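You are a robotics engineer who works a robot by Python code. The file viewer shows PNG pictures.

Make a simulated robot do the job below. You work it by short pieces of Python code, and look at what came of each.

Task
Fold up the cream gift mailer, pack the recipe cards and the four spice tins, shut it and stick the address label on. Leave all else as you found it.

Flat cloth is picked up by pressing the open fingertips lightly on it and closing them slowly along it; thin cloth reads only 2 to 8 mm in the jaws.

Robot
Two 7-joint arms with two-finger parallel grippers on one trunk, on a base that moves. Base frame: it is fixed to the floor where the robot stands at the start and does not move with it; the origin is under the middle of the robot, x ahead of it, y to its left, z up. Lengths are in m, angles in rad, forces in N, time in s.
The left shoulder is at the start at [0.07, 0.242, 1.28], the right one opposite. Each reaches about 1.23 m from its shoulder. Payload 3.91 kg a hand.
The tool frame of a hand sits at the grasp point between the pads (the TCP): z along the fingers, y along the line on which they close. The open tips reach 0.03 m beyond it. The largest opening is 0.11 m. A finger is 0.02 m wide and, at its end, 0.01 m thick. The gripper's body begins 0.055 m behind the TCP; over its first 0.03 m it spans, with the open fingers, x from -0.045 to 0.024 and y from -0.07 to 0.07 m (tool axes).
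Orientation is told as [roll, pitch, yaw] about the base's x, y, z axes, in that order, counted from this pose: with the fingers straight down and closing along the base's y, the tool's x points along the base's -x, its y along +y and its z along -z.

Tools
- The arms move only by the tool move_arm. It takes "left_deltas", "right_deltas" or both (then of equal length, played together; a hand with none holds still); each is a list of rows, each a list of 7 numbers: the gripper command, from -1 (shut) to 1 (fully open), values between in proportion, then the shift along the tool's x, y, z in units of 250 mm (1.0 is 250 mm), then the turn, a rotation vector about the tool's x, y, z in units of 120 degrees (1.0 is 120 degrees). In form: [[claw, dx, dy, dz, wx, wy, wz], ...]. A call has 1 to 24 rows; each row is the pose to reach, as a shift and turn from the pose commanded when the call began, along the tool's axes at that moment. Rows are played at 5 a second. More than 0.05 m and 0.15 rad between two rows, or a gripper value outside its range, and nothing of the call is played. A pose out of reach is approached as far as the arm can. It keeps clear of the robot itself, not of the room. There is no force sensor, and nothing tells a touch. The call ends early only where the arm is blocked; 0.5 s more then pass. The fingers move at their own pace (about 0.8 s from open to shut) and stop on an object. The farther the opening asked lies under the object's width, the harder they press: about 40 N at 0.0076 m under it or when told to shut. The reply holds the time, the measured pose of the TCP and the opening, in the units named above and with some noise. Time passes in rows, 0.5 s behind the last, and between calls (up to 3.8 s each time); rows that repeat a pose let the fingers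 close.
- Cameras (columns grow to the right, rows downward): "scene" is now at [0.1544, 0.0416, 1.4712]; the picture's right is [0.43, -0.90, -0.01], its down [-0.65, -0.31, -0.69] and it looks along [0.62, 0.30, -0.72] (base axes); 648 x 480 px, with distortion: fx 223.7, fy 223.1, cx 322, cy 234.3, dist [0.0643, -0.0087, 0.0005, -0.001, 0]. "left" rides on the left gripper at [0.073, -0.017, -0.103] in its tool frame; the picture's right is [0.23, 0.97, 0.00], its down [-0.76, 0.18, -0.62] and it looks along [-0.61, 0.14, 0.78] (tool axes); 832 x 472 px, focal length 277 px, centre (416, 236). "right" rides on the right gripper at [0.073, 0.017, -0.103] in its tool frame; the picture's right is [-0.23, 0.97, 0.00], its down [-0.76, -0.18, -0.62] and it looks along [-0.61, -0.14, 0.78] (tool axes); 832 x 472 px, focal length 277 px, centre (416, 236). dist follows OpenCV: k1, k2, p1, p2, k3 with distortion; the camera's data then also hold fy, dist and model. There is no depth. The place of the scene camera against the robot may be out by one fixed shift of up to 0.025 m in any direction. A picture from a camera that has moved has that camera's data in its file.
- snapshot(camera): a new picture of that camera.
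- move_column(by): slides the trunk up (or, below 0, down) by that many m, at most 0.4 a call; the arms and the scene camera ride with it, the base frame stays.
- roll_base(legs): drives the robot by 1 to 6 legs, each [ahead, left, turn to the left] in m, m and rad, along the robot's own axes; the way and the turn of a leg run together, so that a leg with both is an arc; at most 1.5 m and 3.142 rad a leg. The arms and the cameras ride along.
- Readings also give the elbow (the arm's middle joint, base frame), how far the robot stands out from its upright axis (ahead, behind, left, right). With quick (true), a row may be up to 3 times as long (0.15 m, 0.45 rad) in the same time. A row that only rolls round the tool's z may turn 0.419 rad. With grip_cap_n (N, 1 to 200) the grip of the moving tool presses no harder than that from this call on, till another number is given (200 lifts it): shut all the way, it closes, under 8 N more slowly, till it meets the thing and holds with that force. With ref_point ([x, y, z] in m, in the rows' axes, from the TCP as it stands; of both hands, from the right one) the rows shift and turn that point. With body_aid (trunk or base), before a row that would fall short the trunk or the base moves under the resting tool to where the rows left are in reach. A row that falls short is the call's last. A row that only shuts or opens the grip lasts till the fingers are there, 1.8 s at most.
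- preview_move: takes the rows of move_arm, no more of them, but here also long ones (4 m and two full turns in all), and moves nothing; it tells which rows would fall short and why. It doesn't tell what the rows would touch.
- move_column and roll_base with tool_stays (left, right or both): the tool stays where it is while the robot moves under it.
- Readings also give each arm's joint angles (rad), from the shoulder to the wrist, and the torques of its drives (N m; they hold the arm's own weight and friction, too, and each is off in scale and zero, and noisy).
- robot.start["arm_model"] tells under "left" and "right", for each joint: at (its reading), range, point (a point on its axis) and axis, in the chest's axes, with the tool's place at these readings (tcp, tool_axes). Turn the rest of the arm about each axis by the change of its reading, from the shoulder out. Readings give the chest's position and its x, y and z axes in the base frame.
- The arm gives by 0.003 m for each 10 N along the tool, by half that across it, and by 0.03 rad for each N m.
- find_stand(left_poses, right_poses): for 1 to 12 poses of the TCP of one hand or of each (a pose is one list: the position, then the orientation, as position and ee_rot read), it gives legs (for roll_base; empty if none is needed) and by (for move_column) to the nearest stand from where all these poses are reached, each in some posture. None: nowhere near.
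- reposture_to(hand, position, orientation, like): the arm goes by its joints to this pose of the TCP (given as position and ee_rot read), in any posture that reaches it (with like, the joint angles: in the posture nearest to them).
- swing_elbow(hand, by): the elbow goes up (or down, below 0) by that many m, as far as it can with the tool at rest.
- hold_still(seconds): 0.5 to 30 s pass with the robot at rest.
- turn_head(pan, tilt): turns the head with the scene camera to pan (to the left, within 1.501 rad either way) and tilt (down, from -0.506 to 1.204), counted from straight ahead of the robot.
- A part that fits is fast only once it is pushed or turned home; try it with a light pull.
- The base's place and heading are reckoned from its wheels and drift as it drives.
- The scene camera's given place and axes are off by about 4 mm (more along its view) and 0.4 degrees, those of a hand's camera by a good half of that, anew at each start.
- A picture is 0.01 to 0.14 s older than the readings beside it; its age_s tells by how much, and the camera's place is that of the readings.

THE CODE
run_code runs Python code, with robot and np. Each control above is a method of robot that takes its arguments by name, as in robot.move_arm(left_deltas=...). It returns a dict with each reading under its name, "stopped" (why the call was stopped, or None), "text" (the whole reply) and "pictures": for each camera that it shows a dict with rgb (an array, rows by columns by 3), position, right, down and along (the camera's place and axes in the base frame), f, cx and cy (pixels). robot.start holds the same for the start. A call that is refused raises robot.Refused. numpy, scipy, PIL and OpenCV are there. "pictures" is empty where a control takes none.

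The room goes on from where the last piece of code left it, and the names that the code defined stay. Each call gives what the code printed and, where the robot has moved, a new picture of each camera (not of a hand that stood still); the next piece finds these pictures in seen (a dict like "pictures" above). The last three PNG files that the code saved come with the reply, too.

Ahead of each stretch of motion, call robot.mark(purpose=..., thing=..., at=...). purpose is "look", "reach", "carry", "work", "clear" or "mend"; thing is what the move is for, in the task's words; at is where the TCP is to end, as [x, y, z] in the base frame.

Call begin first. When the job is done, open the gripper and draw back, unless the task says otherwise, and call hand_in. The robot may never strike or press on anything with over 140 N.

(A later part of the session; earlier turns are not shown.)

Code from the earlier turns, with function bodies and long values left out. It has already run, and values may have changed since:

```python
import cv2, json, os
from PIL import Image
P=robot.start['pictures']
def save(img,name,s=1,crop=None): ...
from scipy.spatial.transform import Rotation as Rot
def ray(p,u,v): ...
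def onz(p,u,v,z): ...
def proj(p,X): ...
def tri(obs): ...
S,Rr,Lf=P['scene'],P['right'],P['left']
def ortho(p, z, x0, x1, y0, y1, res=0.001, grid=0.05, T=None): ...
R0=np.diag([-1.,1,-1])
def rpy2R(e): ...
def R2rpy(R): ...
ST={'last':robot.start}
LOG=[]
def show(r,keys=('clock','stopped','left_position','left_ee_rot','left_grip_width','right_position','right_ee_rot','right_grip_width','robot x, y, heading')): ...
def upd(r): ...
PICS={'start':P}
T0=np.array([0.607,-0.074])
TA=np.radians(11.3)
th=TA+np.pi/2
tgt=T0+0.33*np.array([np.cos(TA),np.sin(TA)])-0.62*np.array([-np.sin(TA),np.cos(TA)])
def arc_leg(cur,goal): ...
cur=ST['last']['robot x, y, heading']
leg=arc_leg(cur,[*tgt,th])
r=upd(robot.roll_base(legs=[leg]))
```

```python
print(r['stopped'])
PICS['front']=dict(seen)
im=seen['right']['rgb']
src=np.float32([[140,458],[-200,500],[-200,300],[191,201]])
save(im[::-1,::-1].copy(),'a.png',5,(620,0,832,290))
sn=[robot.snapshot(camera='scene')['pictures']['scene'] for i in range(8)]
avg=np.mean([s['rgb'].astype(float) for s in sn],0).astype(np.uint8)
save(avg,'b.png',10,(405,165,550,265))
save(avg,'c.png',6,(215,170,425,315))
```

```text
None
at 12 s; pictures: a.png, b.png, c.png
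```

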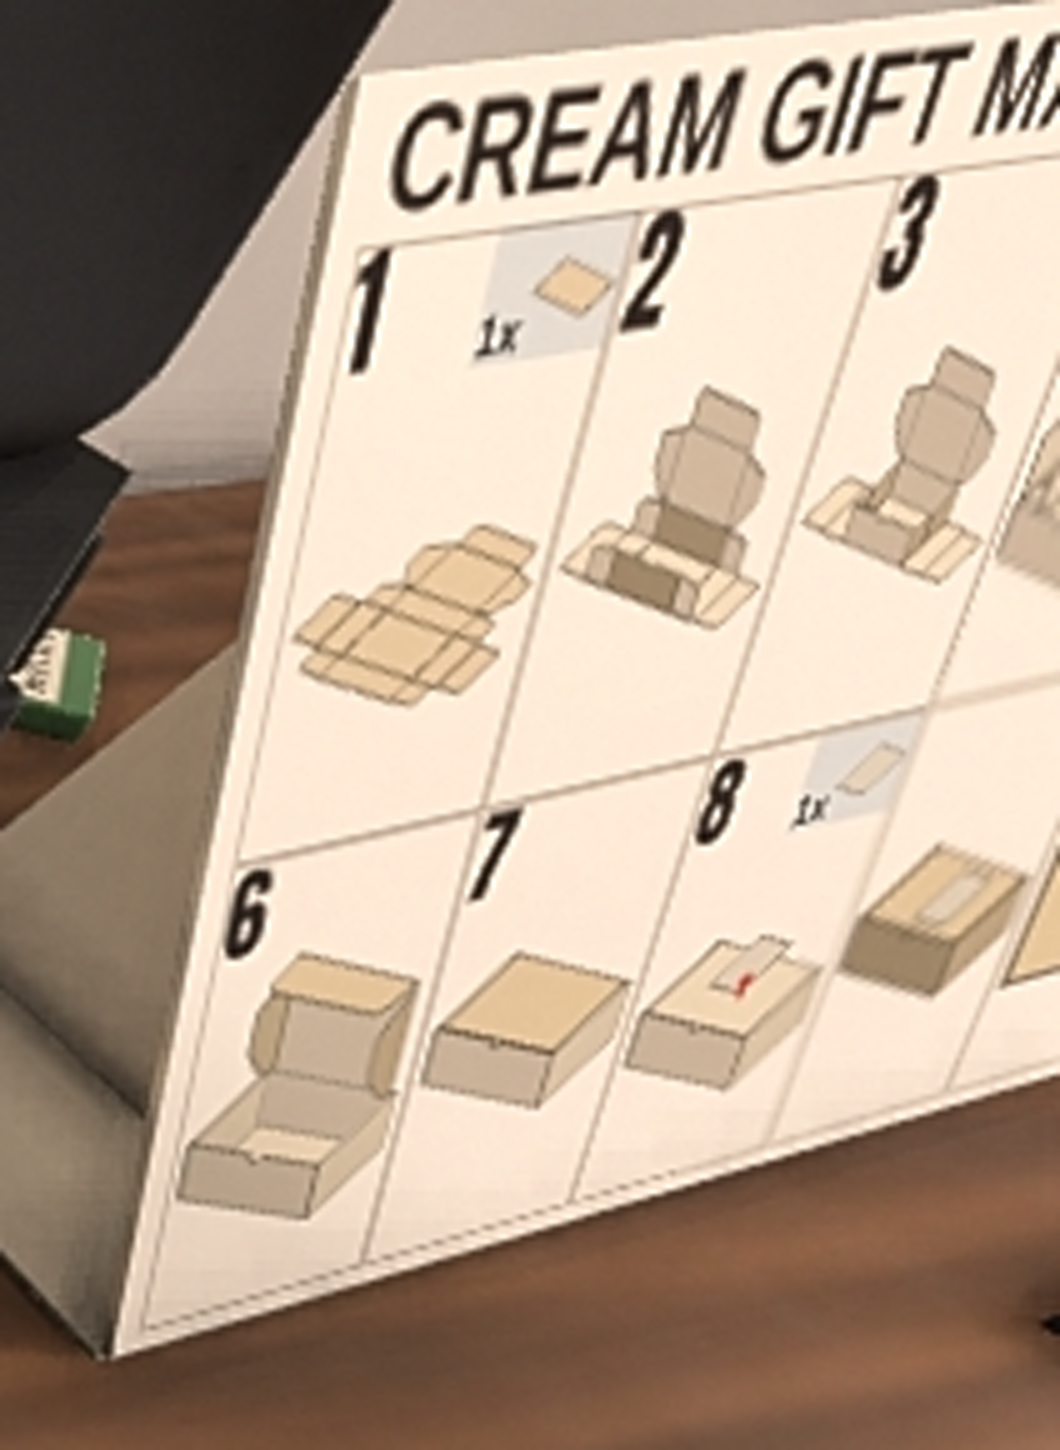

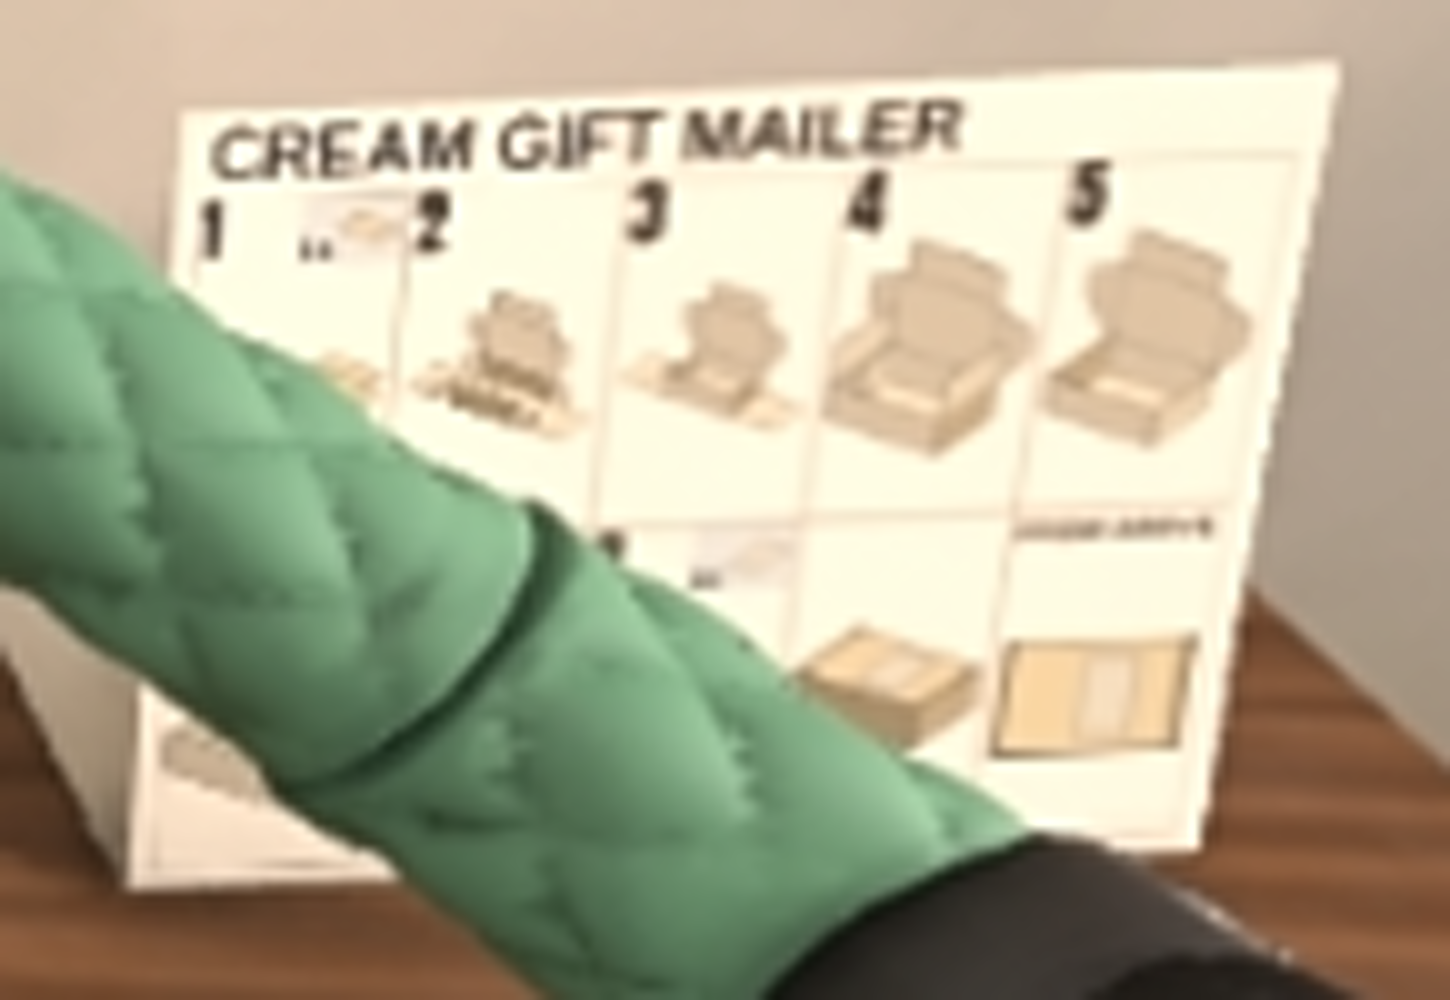

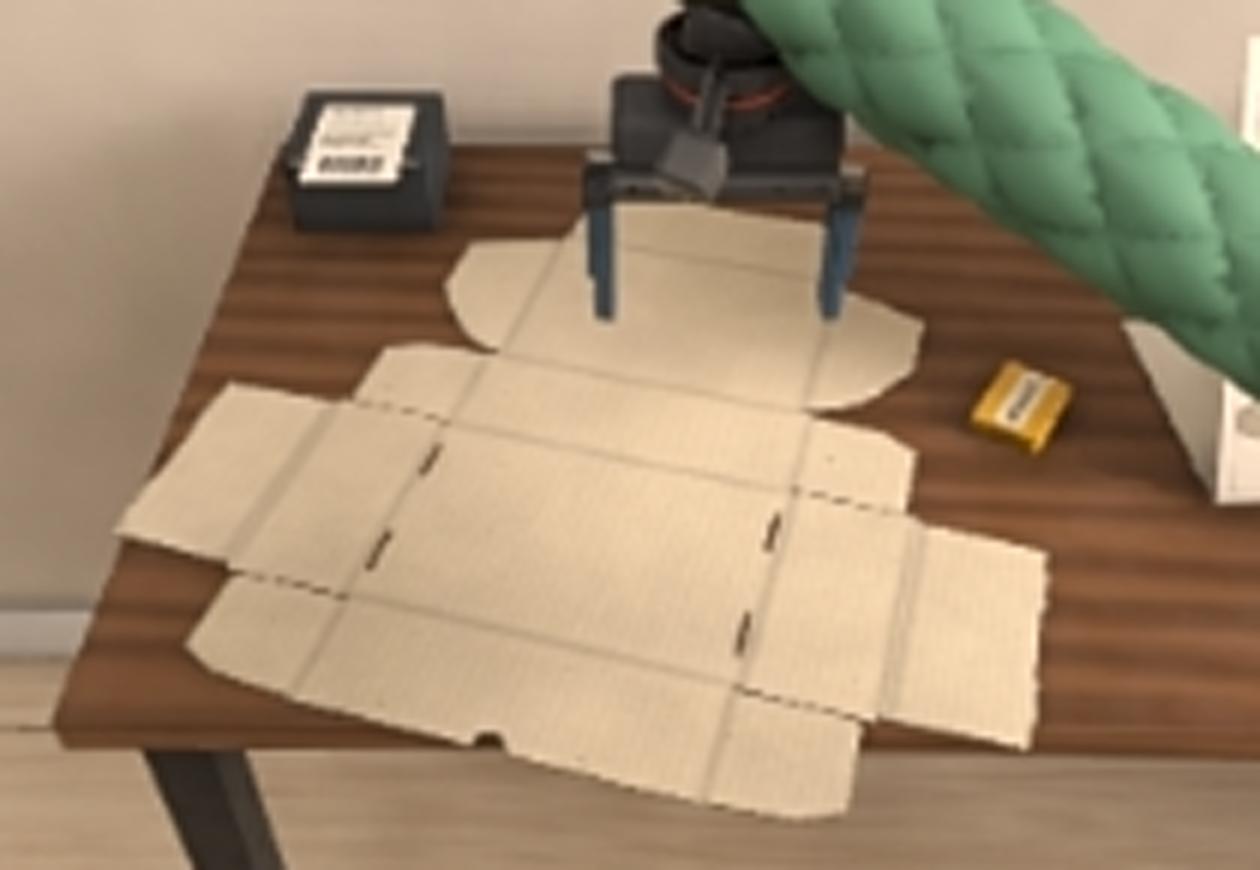

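```python
F=PICS['front']
def zoom(p,crop,s,name=None,step=10,pts=None,lines=None):
    x0,y0,x1,y1=crop
    img=p['rgb'] if isinstance(p,dict) else p
    M=np.float32([[s,0,-x0*s],[0,s,-y0*s]])
    im=cv2.warpAffine(img,M,(int((x1-x0)*s),int((y1-y0)*s)),flags=cv2.INTER_CUBIC)
    if step:
        for x in range((x0//step+1)*step,x1,step):
            X=int((x-x0)*s); big=x%(step*5)==0
            cv2.line(im,(X,0),(X,12 if big else 6),(255,0,0),1)
            if big: cv2.putText(im,str(x),(X+2,24),0,0.45,(255,0,0),1)
        for y in range((y0//step+1)*step,y1,step):
            Y=int((y-y0)*s); big=y%(step*5)==0
            cv2.line(im,(0,Y),(12 if big else 6,Y),(255,0,0),1)
            if big: cv2.putText(im,str(y),(14,Y+4),0,0.45,(255,0,0),1)
    if lines is not None:
        for A,B in lines:
            t=np.linspace(0,1,12)[:,None]; uv=proj(p,np.array(A)*(1-t)+np.array(B)*t)
            if (uv<-5000).any(): continue
            q=((uv-[x0,y0])*s*16).astype(np.int32)
            cv2.polylines(im,[q],False,(0,90,255),1,cv2.LINE_AA,4)
    if pts is not None:
        for X in pts:
            uv=proj(p,X)
            if uv[0]>-5000: cv2.circle(im,tuple(((uv-[x0,y0])*s).astype(int)),3,(255,0,0),1)
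    if name: Image.fromarray(im).save(name)
    return im
zoom(F['right'],(180,0,500,300),4,'a.png')
zoom(F['right'],(500,0,820,300),4,'b.png')
zoom(F['left'],(0,0,340,360),4,'c.png')
```

```text
at 12 s; pictures: a.png, b.png, c.png
```

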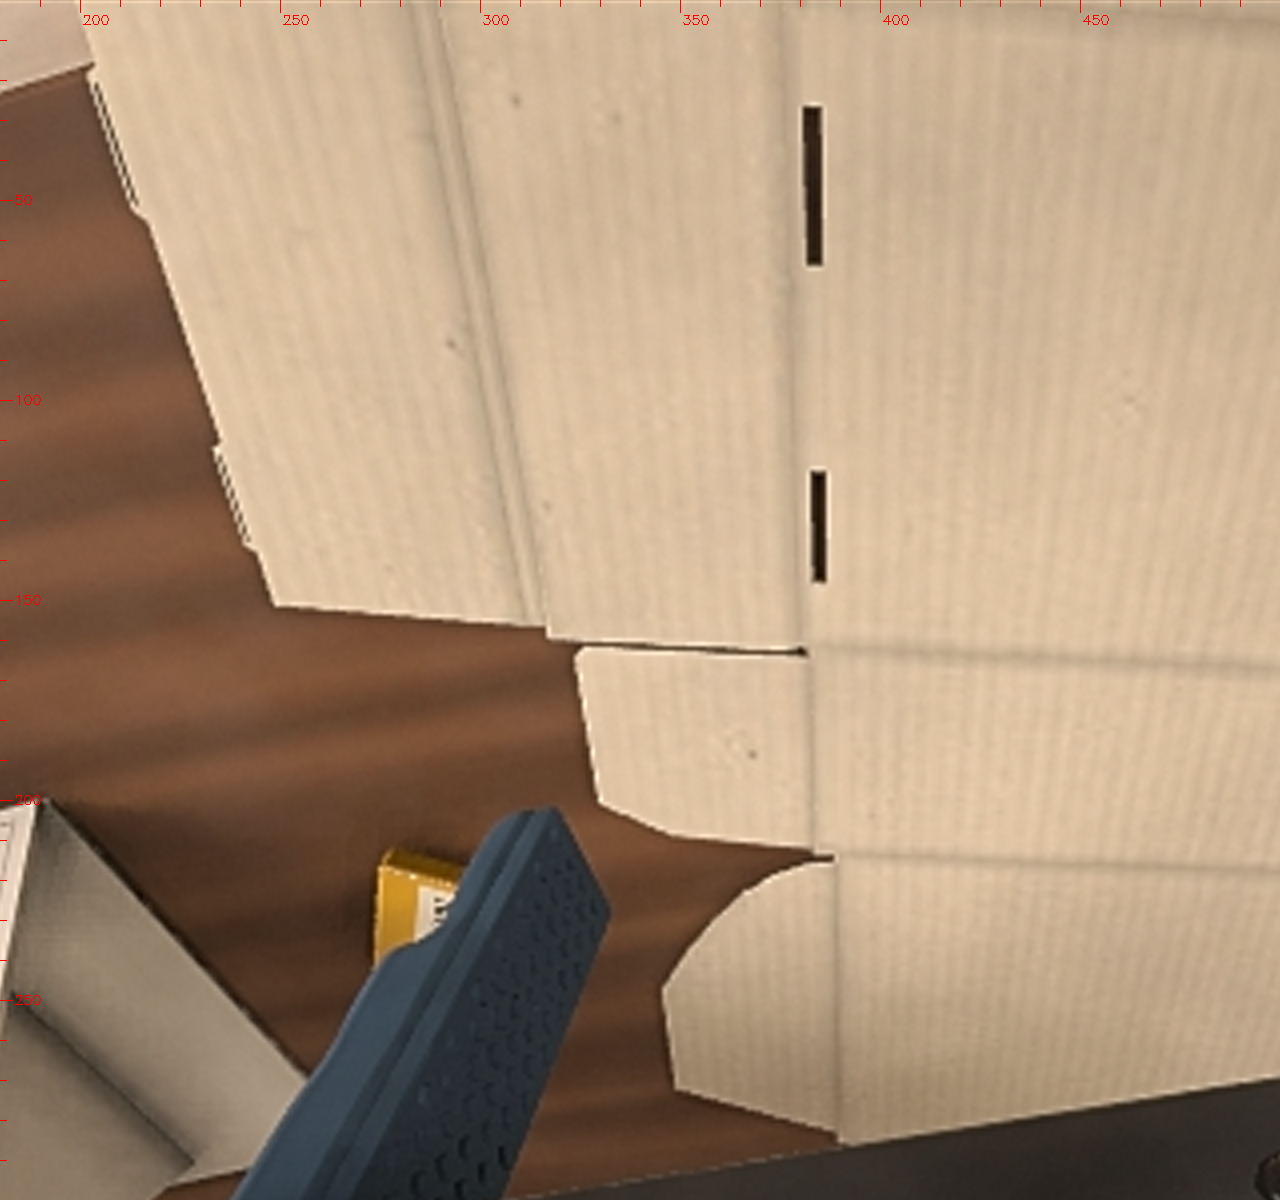

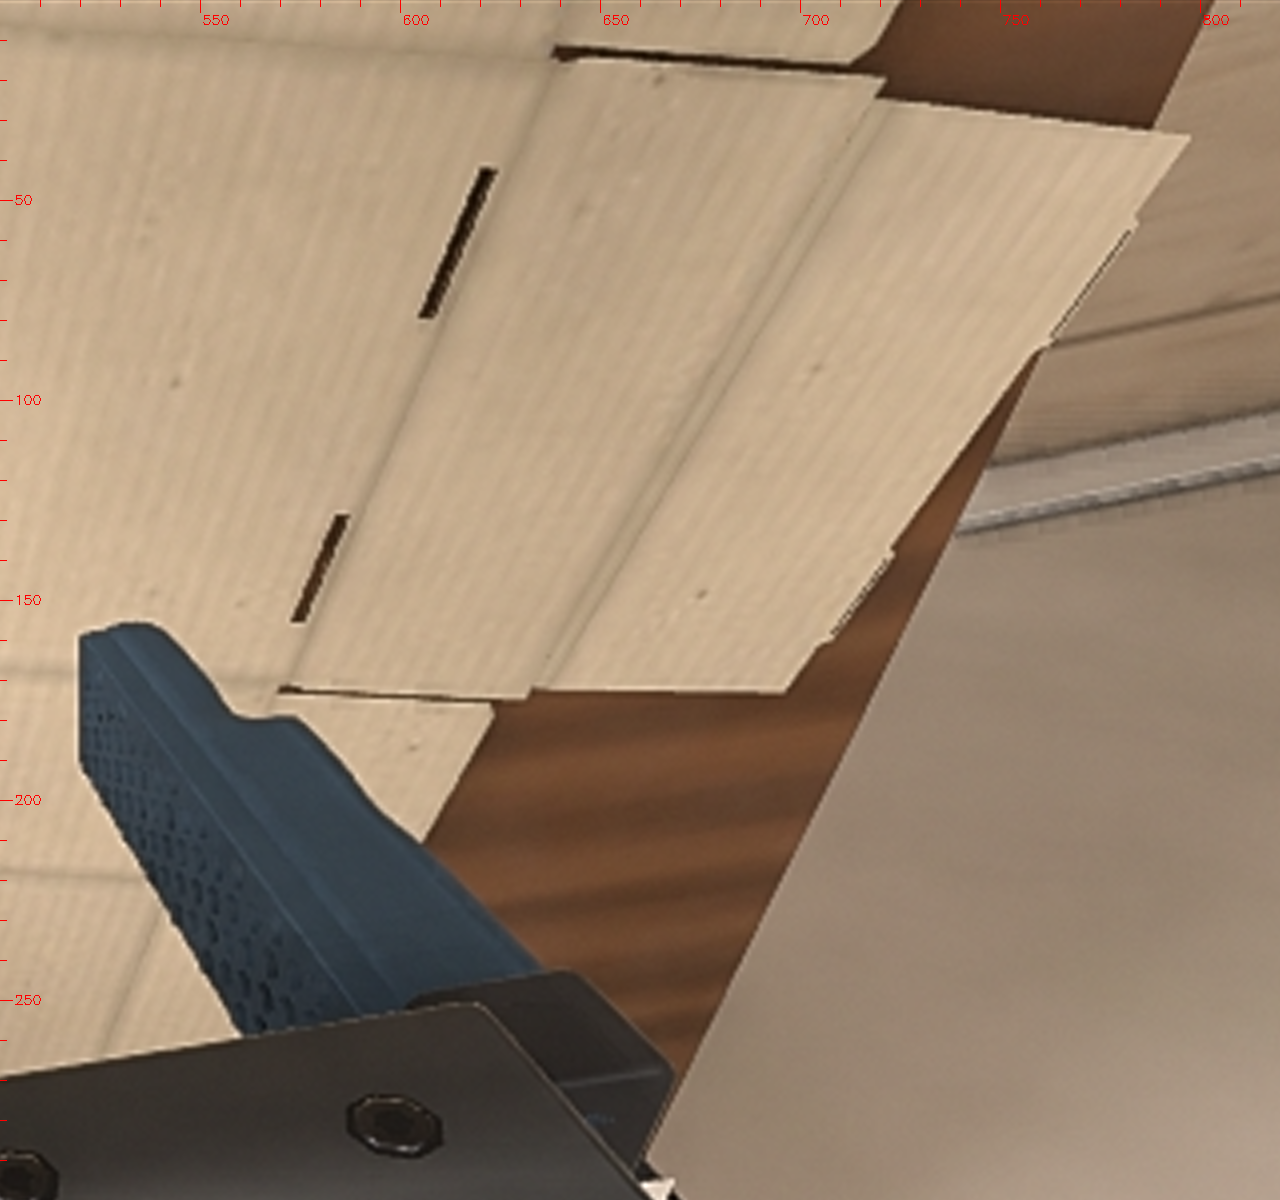

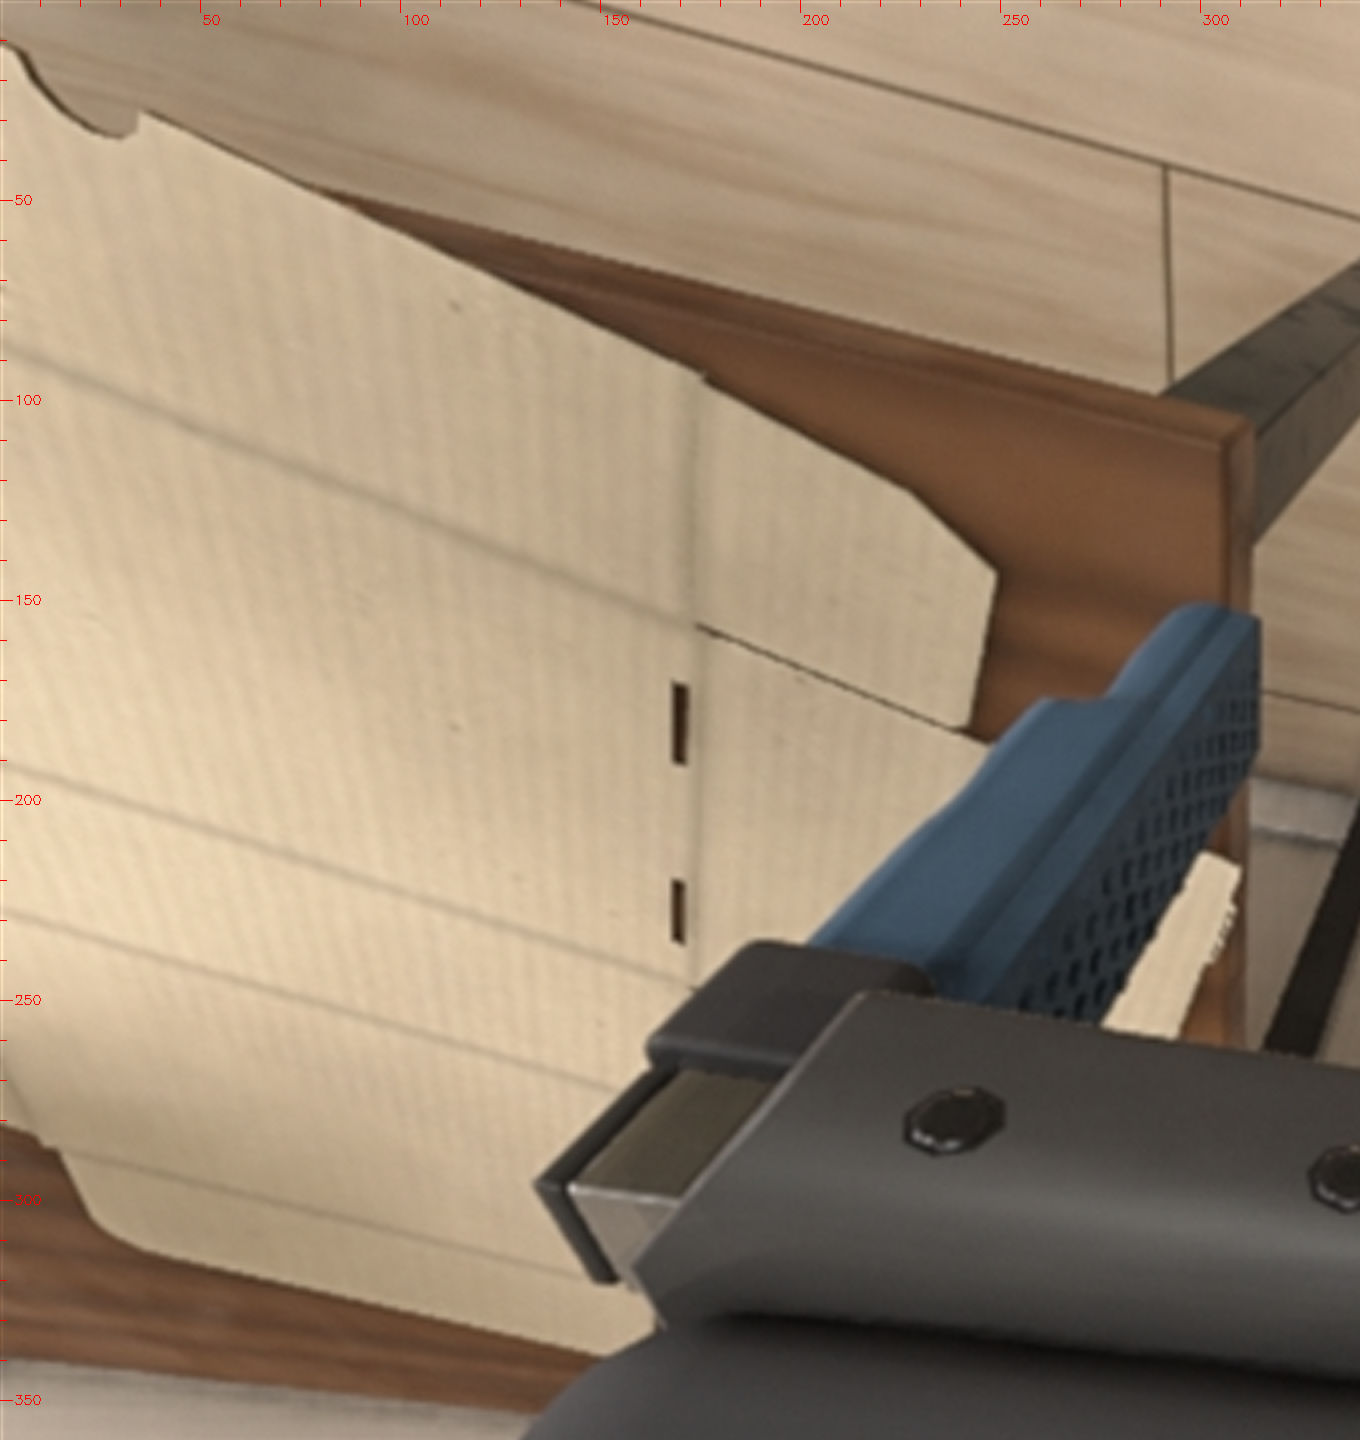

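```python
M_=PICS['mid']
zoom(M_['right'],(340,0,600,300),4,'a.png')
zoom(M_['right'],(540,0,832,300),4,'b.png')
zoom(M_['left'],(0,20,320,340),4,'c.png')
```

```text
at 12 s; pictures: a.png, b.png, c.png
```

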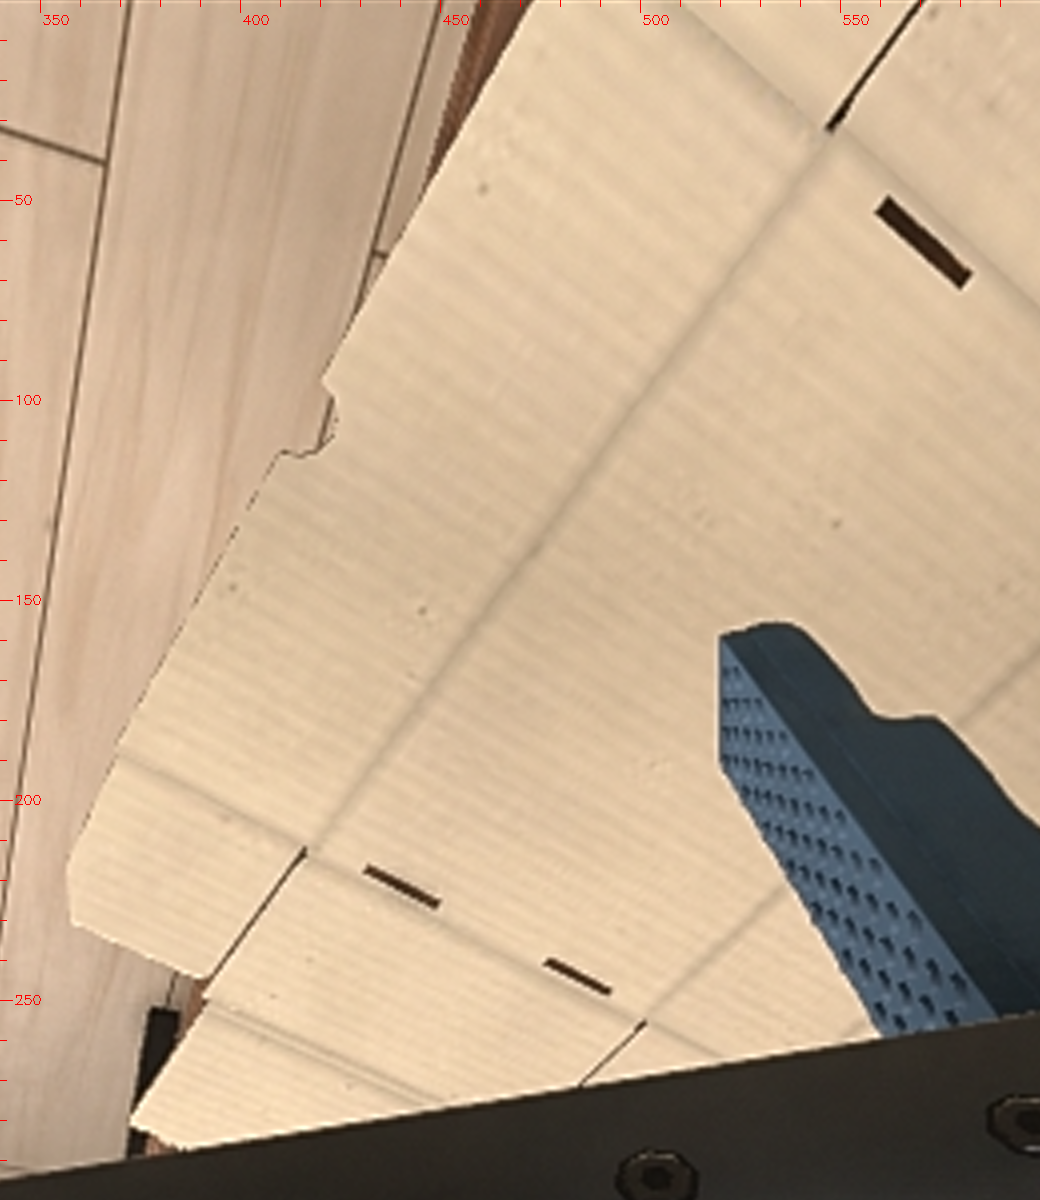

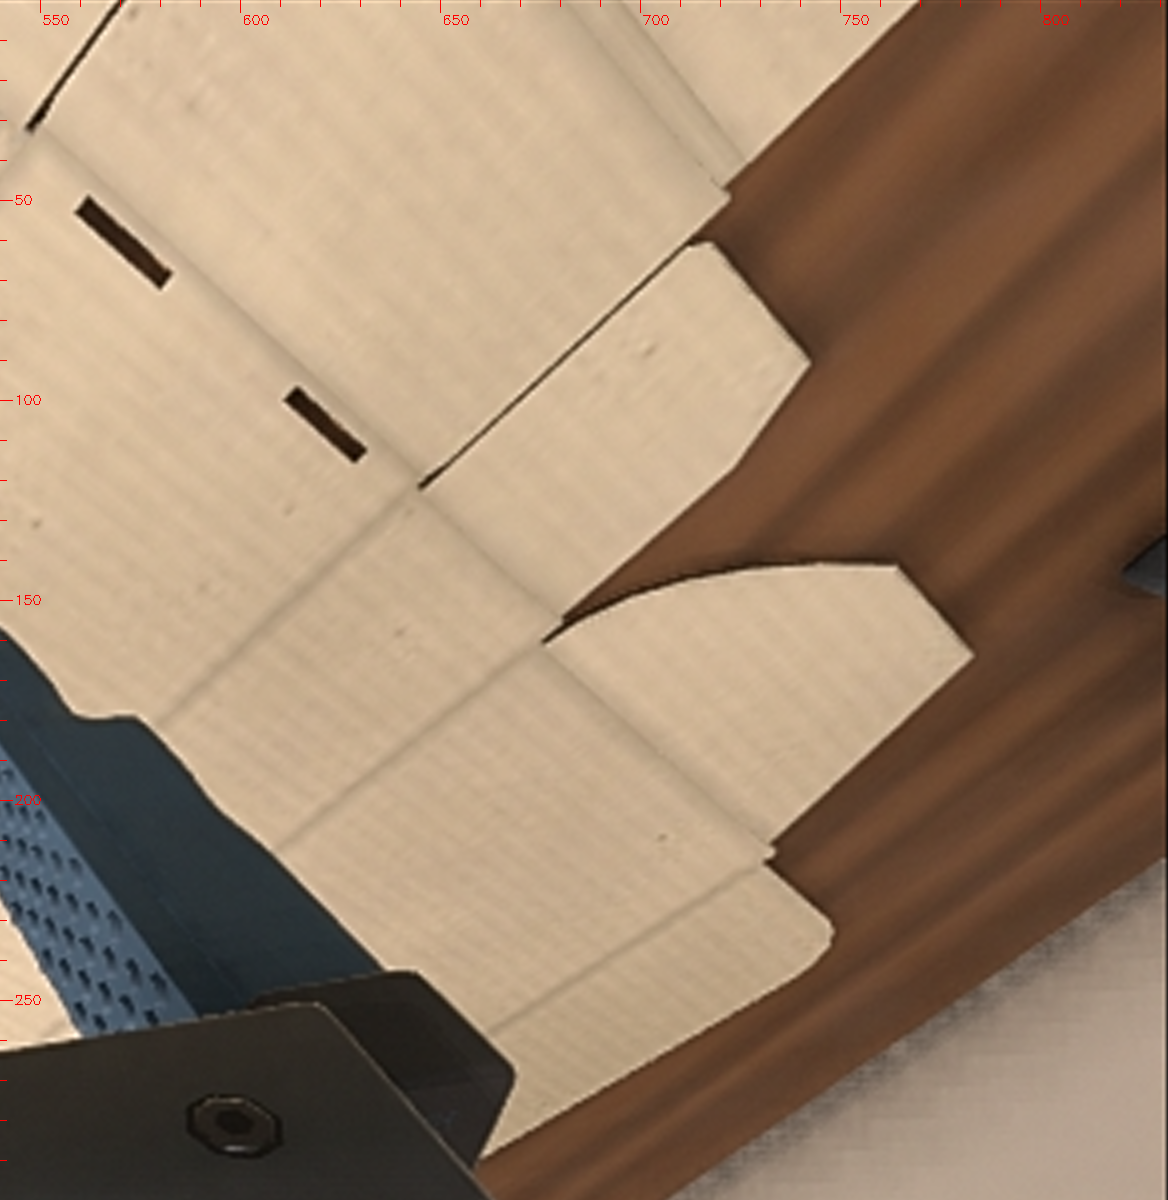

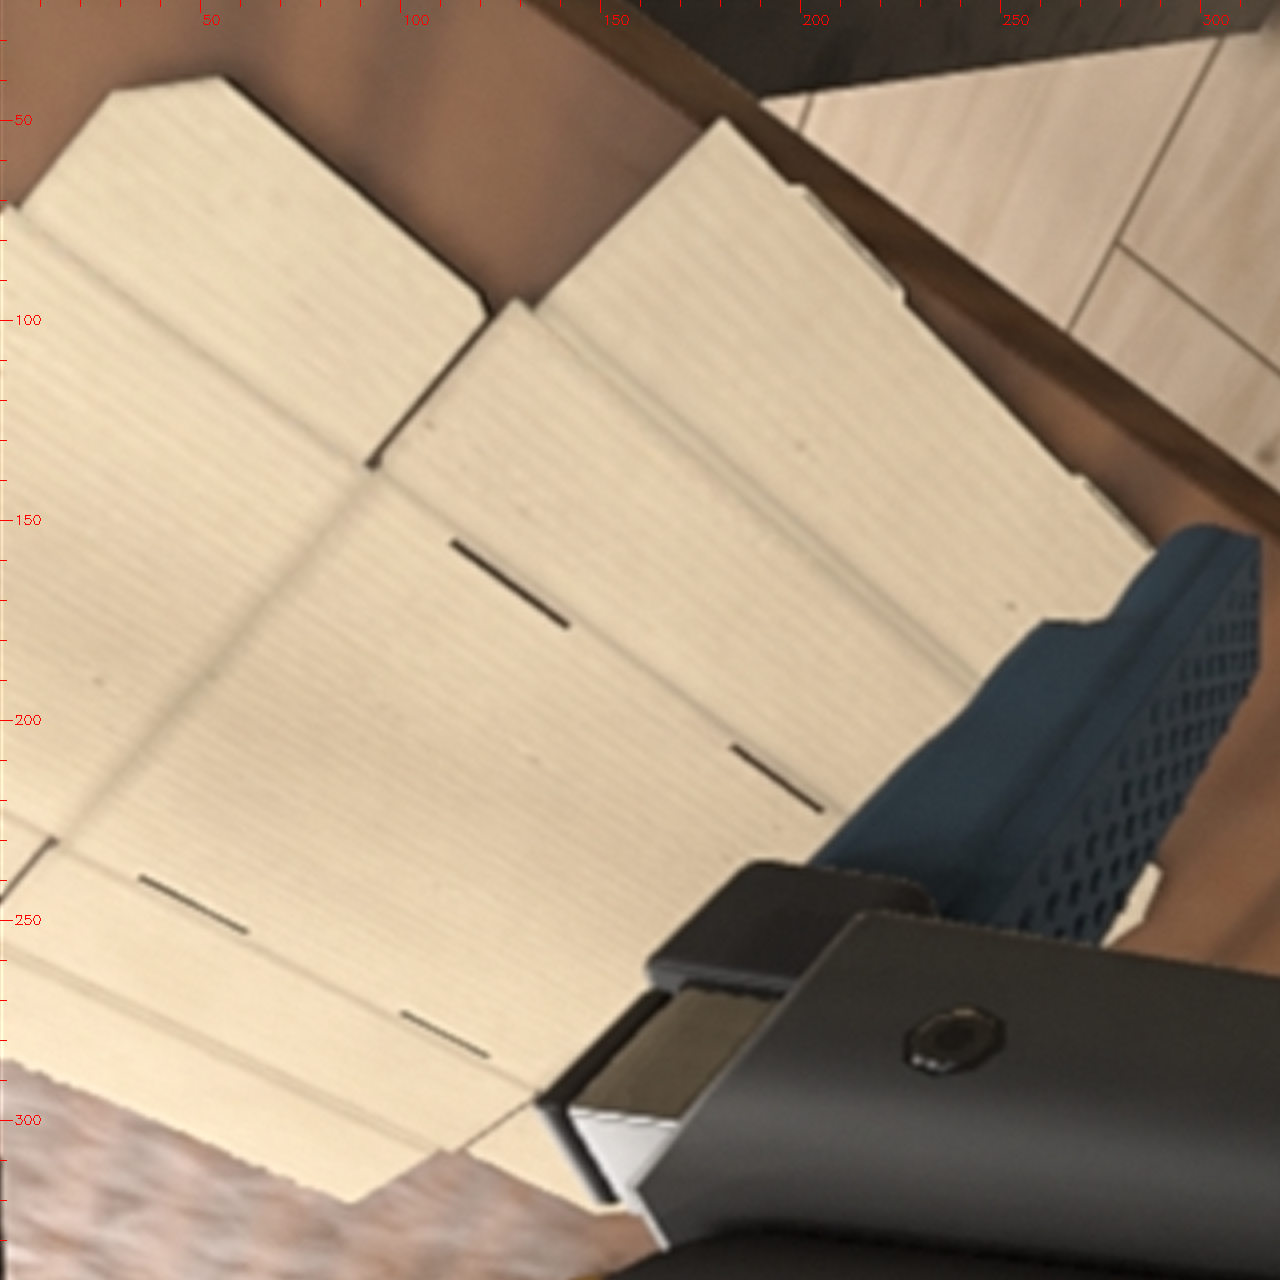

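```python
zoom(P['left'],(0,0,330,330),4,'a.png')
zoom(P['right'],(410,0,832,290),3,'b.png')
zoom(P['left'],(260,20,560,300),4,'c.png')
```

```text
at 12 s; pictures: a.png, b.png, c.png
```

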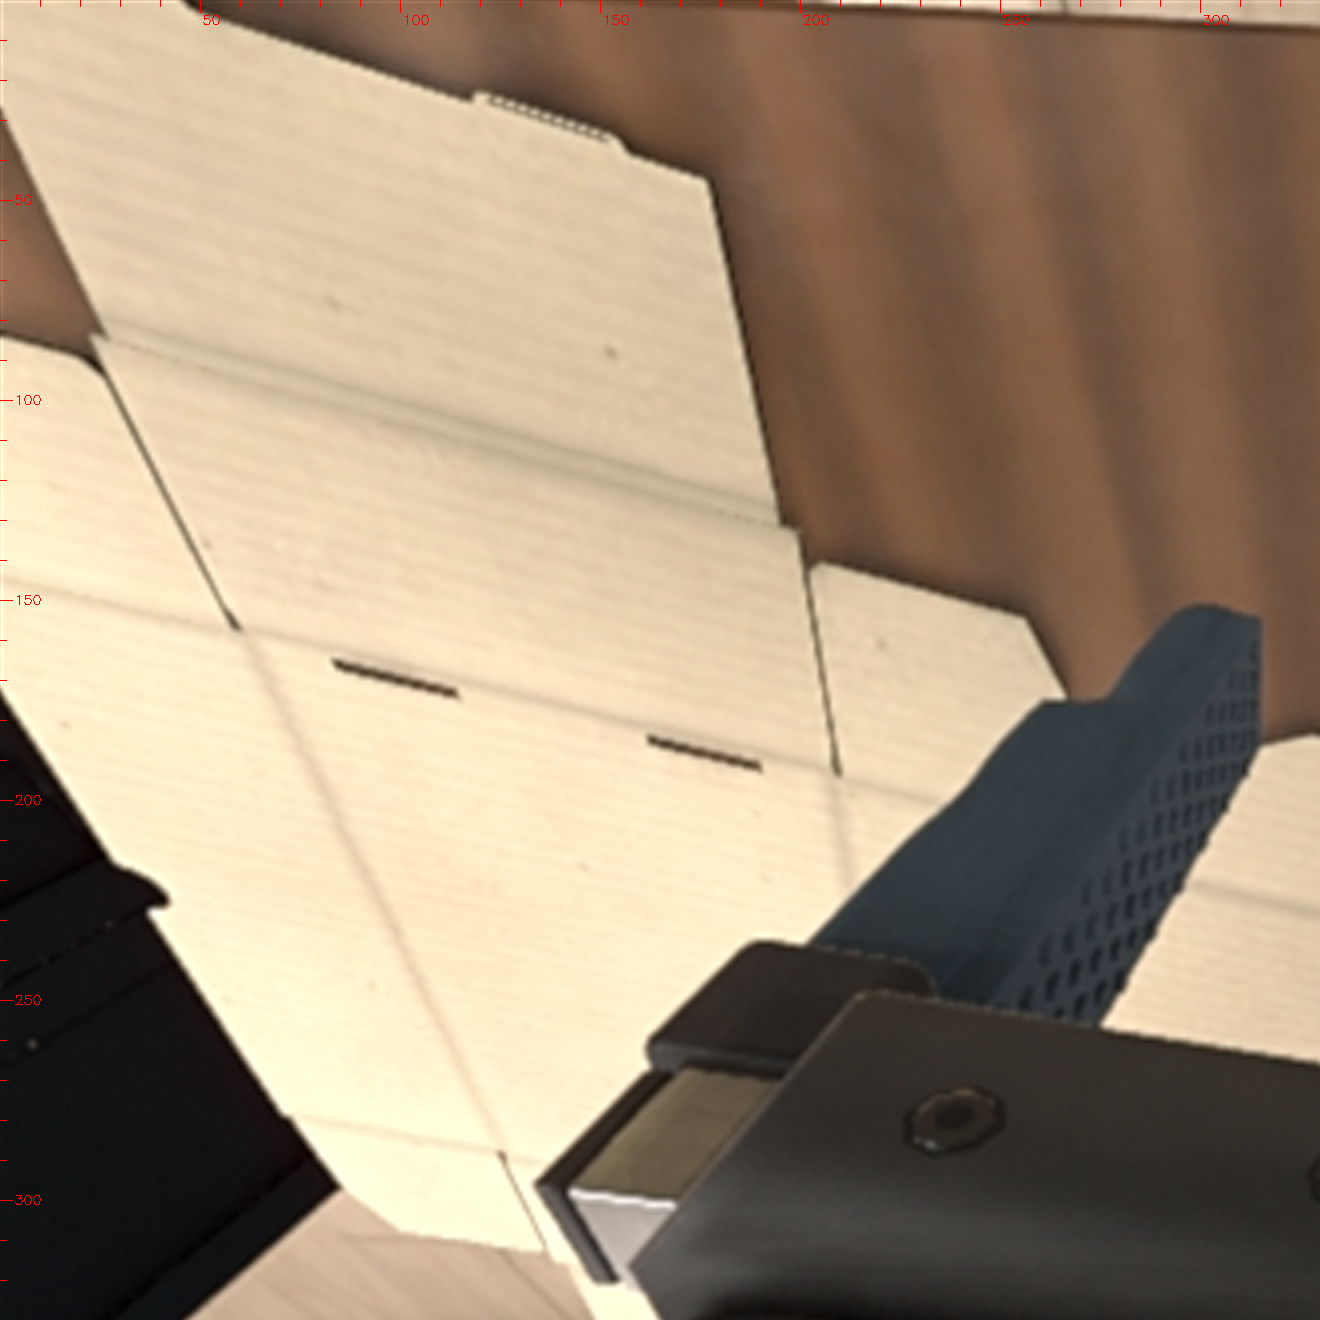

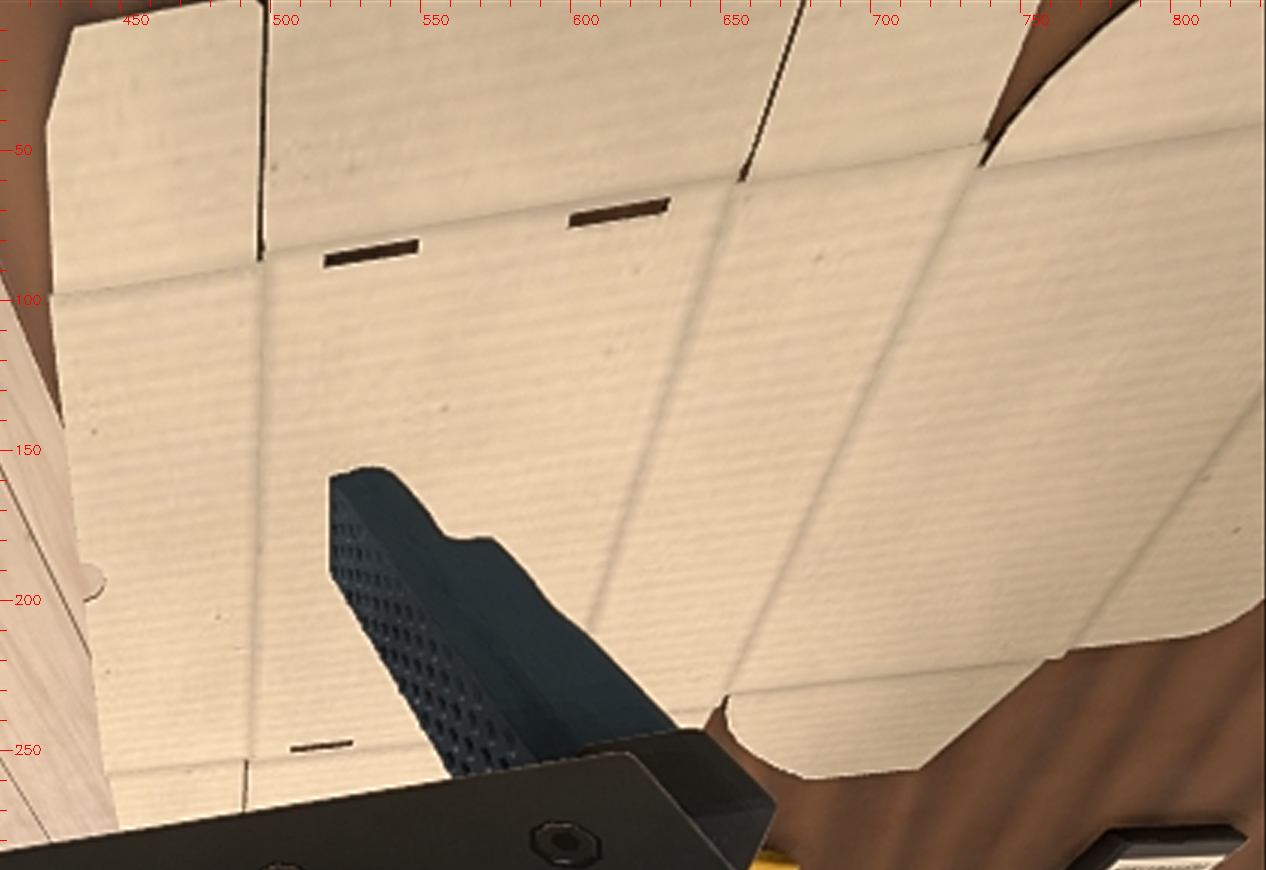

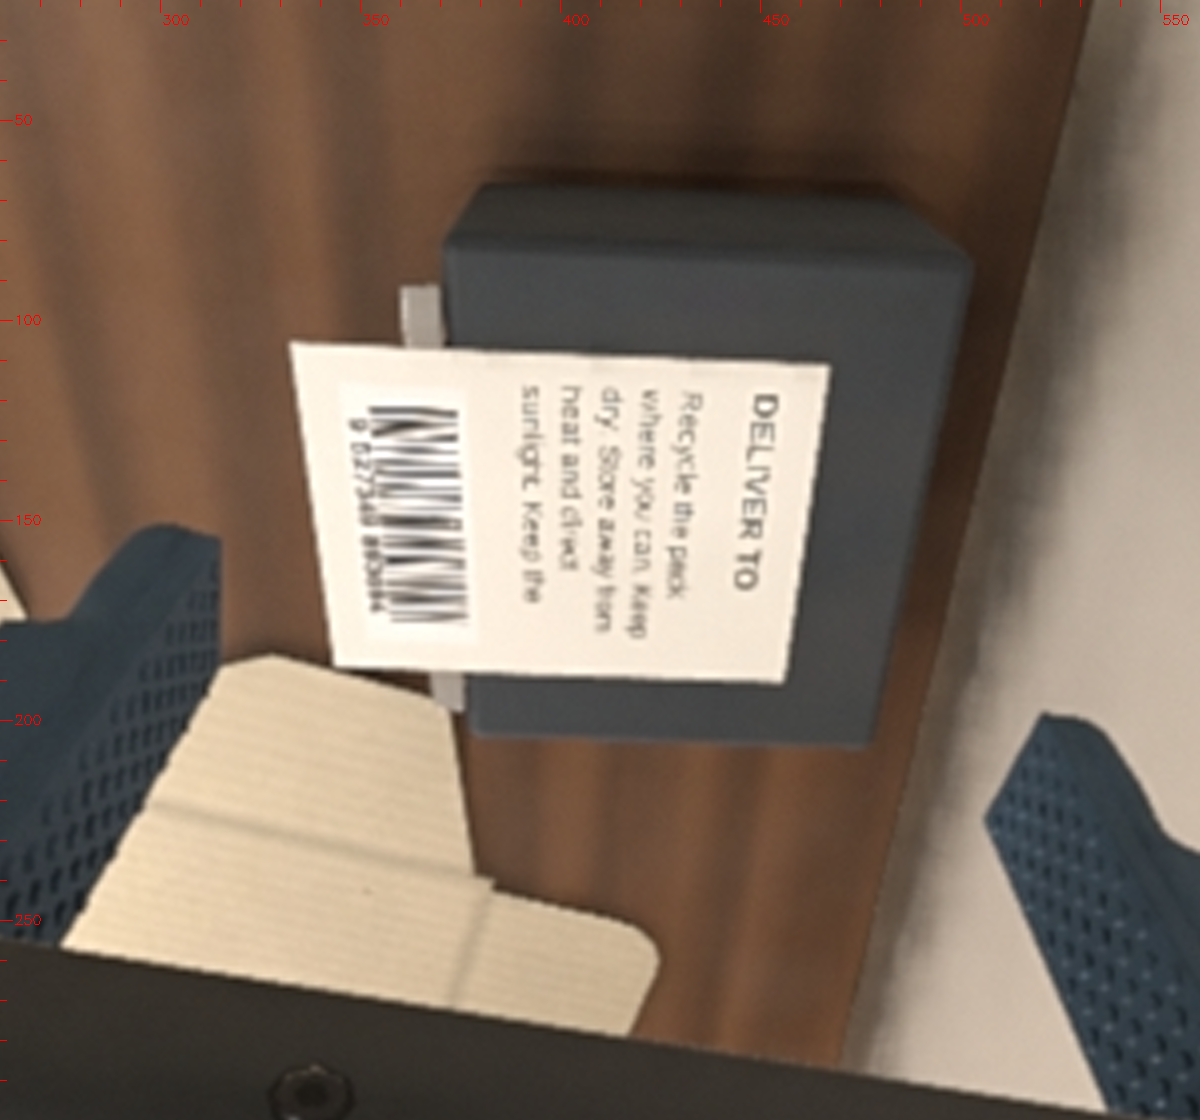

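```python
from scipy.optimize import least_squares
def Z(x0,y0,s,d): return {k:(x0+v[0]/s,y0+v[1]/s) for k,v in d.items()}
OB={}
OB[('front','right')]={**Z(180,0,4,dict(sRf=(813,185),sRb=(819,526),cRB=(805,651),oRB=(547,637),iRB=(275,605),eRB1=(599,802),eRB2=(668,832),dR0=(833,858),dR1=(663,990),dR2=(676,1089),lR=(838,1141))),
 **Z(500,0,4,dict(cLF=(553,52),sLf=(457,243),sLb=(320,568),cLB=(279,689),oLF=(886,77),oLB=(527,698),iLF=(1190,136),iLB=(786,692)))}
OB[('front','left')]=Z(0,0,4,dict(nL=(143,109),fL=(705,373),eLF2=(912,490),eLF1=(997,571),cLF=(696,625),sLf=(680,723),sLb=(678,911),iLF=(1240,868),lR=(42,1143)))
OB[('mid','right')]={**Z(340,0,4,dict(cLF=(829,129),sLf=(923,243),nL=(323,381),nR=(279,452),fR=(118,750),eRF2=(68,866),eRF1=(72,923),cRF=(305,850),sRf=(402,887),sRb=(578,977),cRB=(645,1022),oRF=(202,996),iRF=(131,1126))),
 **Z(540,0,4,dict(sLb=(325,424),cLB=(420,488),oLB=(731,198),eLB1=(811,363),eLB2=(735,467),dL0=(543,642),dL1=(896,567),dL2=(973,654),lL=(775,853)))}
OB[('mid','left')]=Z(0,20,4,dict(eLF2=(111,93),eLF1=(222,77),fL=(8,205),cLF=(371,466),oLF=(516,298),iLF=(723,118),sLf=(510,584),sLb=(777,778),cRF=(53,841),sRf=(193,905),sRb=(445,1034),iRB=(352,1203)))
OB[('start','left')]={**Z(0,0,4,dict(iLB=(709,179),oLB=(798,529),oLF=(91,335),cLF=(238,629),cLB=(838,775),sLf=(396,678),sLb=(704,753),eLB1=(1026,617),nL=(115,864),nR=(148,910),fR=(282,1115),cRF=(502,1153),eRF2=(340,1190),eRF1=(400,1229))),**Z(260,20,4,dict(dL1=(273,653),lL=(494,879)))}
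OB[('start','right')]=Z(410,0,3,dict(eLF1=(74,28),eLF2=(47,124),fL=(49,295),cLF=(260,260),sLf=(371,253),sLb=(619,212),cLB=(741,181),dL0=(980,166),sRf=(321,746),cRF=(246,760),dR0=(726,696),dR1=(805,778),dR2=(920,769),lR=(1062,657)))
OB[('front','scene')]=Z(215,170,6,dict(iLF=(115,532),iLB=(231,382),iRF=(1028,748),iRB=(1048,552),sLf=(379,550),sLb=(430,459),sRf=(743,633),sRb=(773,533),eLF1=(187,645),eRF1=(849,809),eRB1=(916,453),dR2=(924,323),dL2=(470,243),dL1=(446,284),eLB1=(387,347)))
OB[('start','scene')]=Z(240,110,5,dict(iLF=(649,887),iLB=(448,794),iRB=(727,379),sLf=(692,695),sLb=(587,654),sRf=(791,514),sRb=(698,484),eLF1=(795,830),eLB1=(428,671),dL2=(285,597),dR2=(492,372)))
def adj(p,dm,dr=None,c=None):
    q=dict(p); Rc=np.stack([p['right'],p['down'],p['along']],1); pos=np.array(p['position'])+Rc@dm[:3]
    U,_,Vt=np.linalg.svd(Rc); Rc=U@Vt
    Rc=Rc@Rot.from_rotvec(dm[3:6]).as_matrix()
    if dr is not None:
        Rz=Rot.from_rotvec([0,0,dr[2]]).as_matrix(); c=np.array([0.87,0.12,0]); pos=Rz@(pos-c)+c+[dr[0],dr[1],0]; Rc=Rz@Rc
    q['position']=pos;q['right'],q['down'],q['along']=Rc.T; return q
names=sorted({k for o in OB.values() for k in o})
X0=[]
for n in names:
    (st,c),o=next((k,o) for k,o in OB.items() if n in o); X0.append(onz(PICS[st][c],*o[n],0.8))
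X0=np.array(X0)
cams=['left','right','scene']
def unpack(x):
    dm={c:x[6*i:6*i+6] for i,c in enumerate(cams)}; dr={'start':x[18:21],'mid':x[21:24],'front':np.zeros(3)}
    dv=x[24:24+6*len(OB)].reshape(-1,6)
    return dm,dr,dv,x[24+6*len(OB):].reshape(-1,3)
def res(x):
    dm,dr,dv,X=unpack(x); out=[]
    for j,((st,c),o) in enumerate(OB.items()):
        q=adj(PICS[st][c],dm[c]+dv[j],dr[st])
        idx=[names.index(n) for n in o]; out+=list(((proj(q,X[idx])-np.array(list(o.values())))/0.5).ravel())
    for c in cams:
        out+=list(dm[c][:3]/(0.002 if c!='scene' else 0.012))+list(dm[c][3:]/(0.003 if c!='scene' else 0.005))
    for s in('start','mid'): out+=list(dr[s]/[0.02,0.02,0.02])
    out+=list((dv/[0.0005,0.0005,0.0005,0.001,0.001,0.001]).ravel())
    out+=list((X[:,2]-0.8)/0.03)
    return np.array(out)
sol=least_squares(res,np.r_[np.zeros(24+6*len(OB)),X0.ravel()],loss='soft_l1',x_scale=0.001)
dm,dr,dv,X=unpack(sol.x); print(np.round(np.array(list(dm.values())),4),dr,np.sqrt(np.mean(sol.fun**2)))
PT=dict(zip(names,X))
cen=(PT['sLf']+PT['sLb']+PT['sRf']+PT['sRb'])/4; ax=(PT['sRf']+PT['sRb']-PT['sLf']-PT['sLb']); ang=np.arctan2(ax[1],ax[0]); print(cen,np.degrees(ang))
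Rb=Rot.from_rotvec([0,0,ang]).as_matrix()
for n in names: print(n,np.round(Rb.T@(PT[n]-cen)*1000,1),sum(n in o for o in OB.values()))
```

```text
[[-0.0007  0.0012  0.0014 -0.0017  0.0046 -0.0008]
 [-0.0014  0.0004 -0.0012  0.001   0.0015  0.    ]
 [ 0.0039  0.0066  0.0029 -0.0051 -0.0008 -0.0022]] {'start': array([ 0.01642531, -0.00218356, -0.02500174]), 'mid': array([ 0.01342677,  0.00139342, -0.01964541]), 'front': array([0., 0., 0.])} 0.43664204267529255
[0.89209542 0.11531727 0.79774332] -5.96317445739296
cLB [-126.2   84.1   -0.2] 4
cLF [-126.5  -83.5   -0. ] 6
cRB [128.1  84.9  -1.9] 2
cRF [127.8 -83.6  -0.9] 4
dL0 [-118.6  164.2    0.8] 2
dL1 [-190.2  234.5   -0. ] 3
dL2 [-190.5  292.2   -0.8] 3
dR0 [119.6 166.   -0.9] 2
dR1 [190.4 234.   -1.3] 2
dR2 [190.1 292.2   0.7] 4
eLB1 [-2.037e+02  1.461e+02 -2.000e-01] 4
eLB2 [-177.9  156.2    2.3] 1
eLF1 [-203.1 -145.1   -0.4] 5
eLF2 [-179.  -157.2    1.3] 3
eRB1 [203.4 144.9   1.1] 2
eRB2 [179.6 155.8   2.3] 1
eRF1 [ 203.1 -144.4    0.3] 3
eRF2 [ 176.5 -157.5    2.5] 2
fL [-1.263e+02 -1.629e+02  1.000e-01] 3
fR [ 124.3 -161.8    1.4] 2
iLB [-297.8   76.7    0.3] 4
iLF [-296.6  -75.9    0.5] 5
iRB [297.8  77.5  -1.1] 4
iRF [295.7 -74.6   0.7] 2
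lL [-118.   326.3   -1.5] 2
lR [118.7 325.5  -0.8] 3
nL [ -11.5 -162.6    0.7] 3
nR [ 1.140e+01 -1.632e+02  1.000e-01] 2
oLB [-211.5   83.8   -0.3] 3
oLF [-211.1  -83.1    0.4] 3
oRB [211.2  82.5   2.3] 1
oRF [208.7 -83.9   2.3] 1
sLb [-122.6   43.5    0.4] 8
sLf [-122.5  -43.5    0.4] 8
sRb [122.6  43.4  -0.5] 5
sRf [122.5 -43.4  -0.2] 6
at 12 s; pictures: none, as the robot has not moved
```

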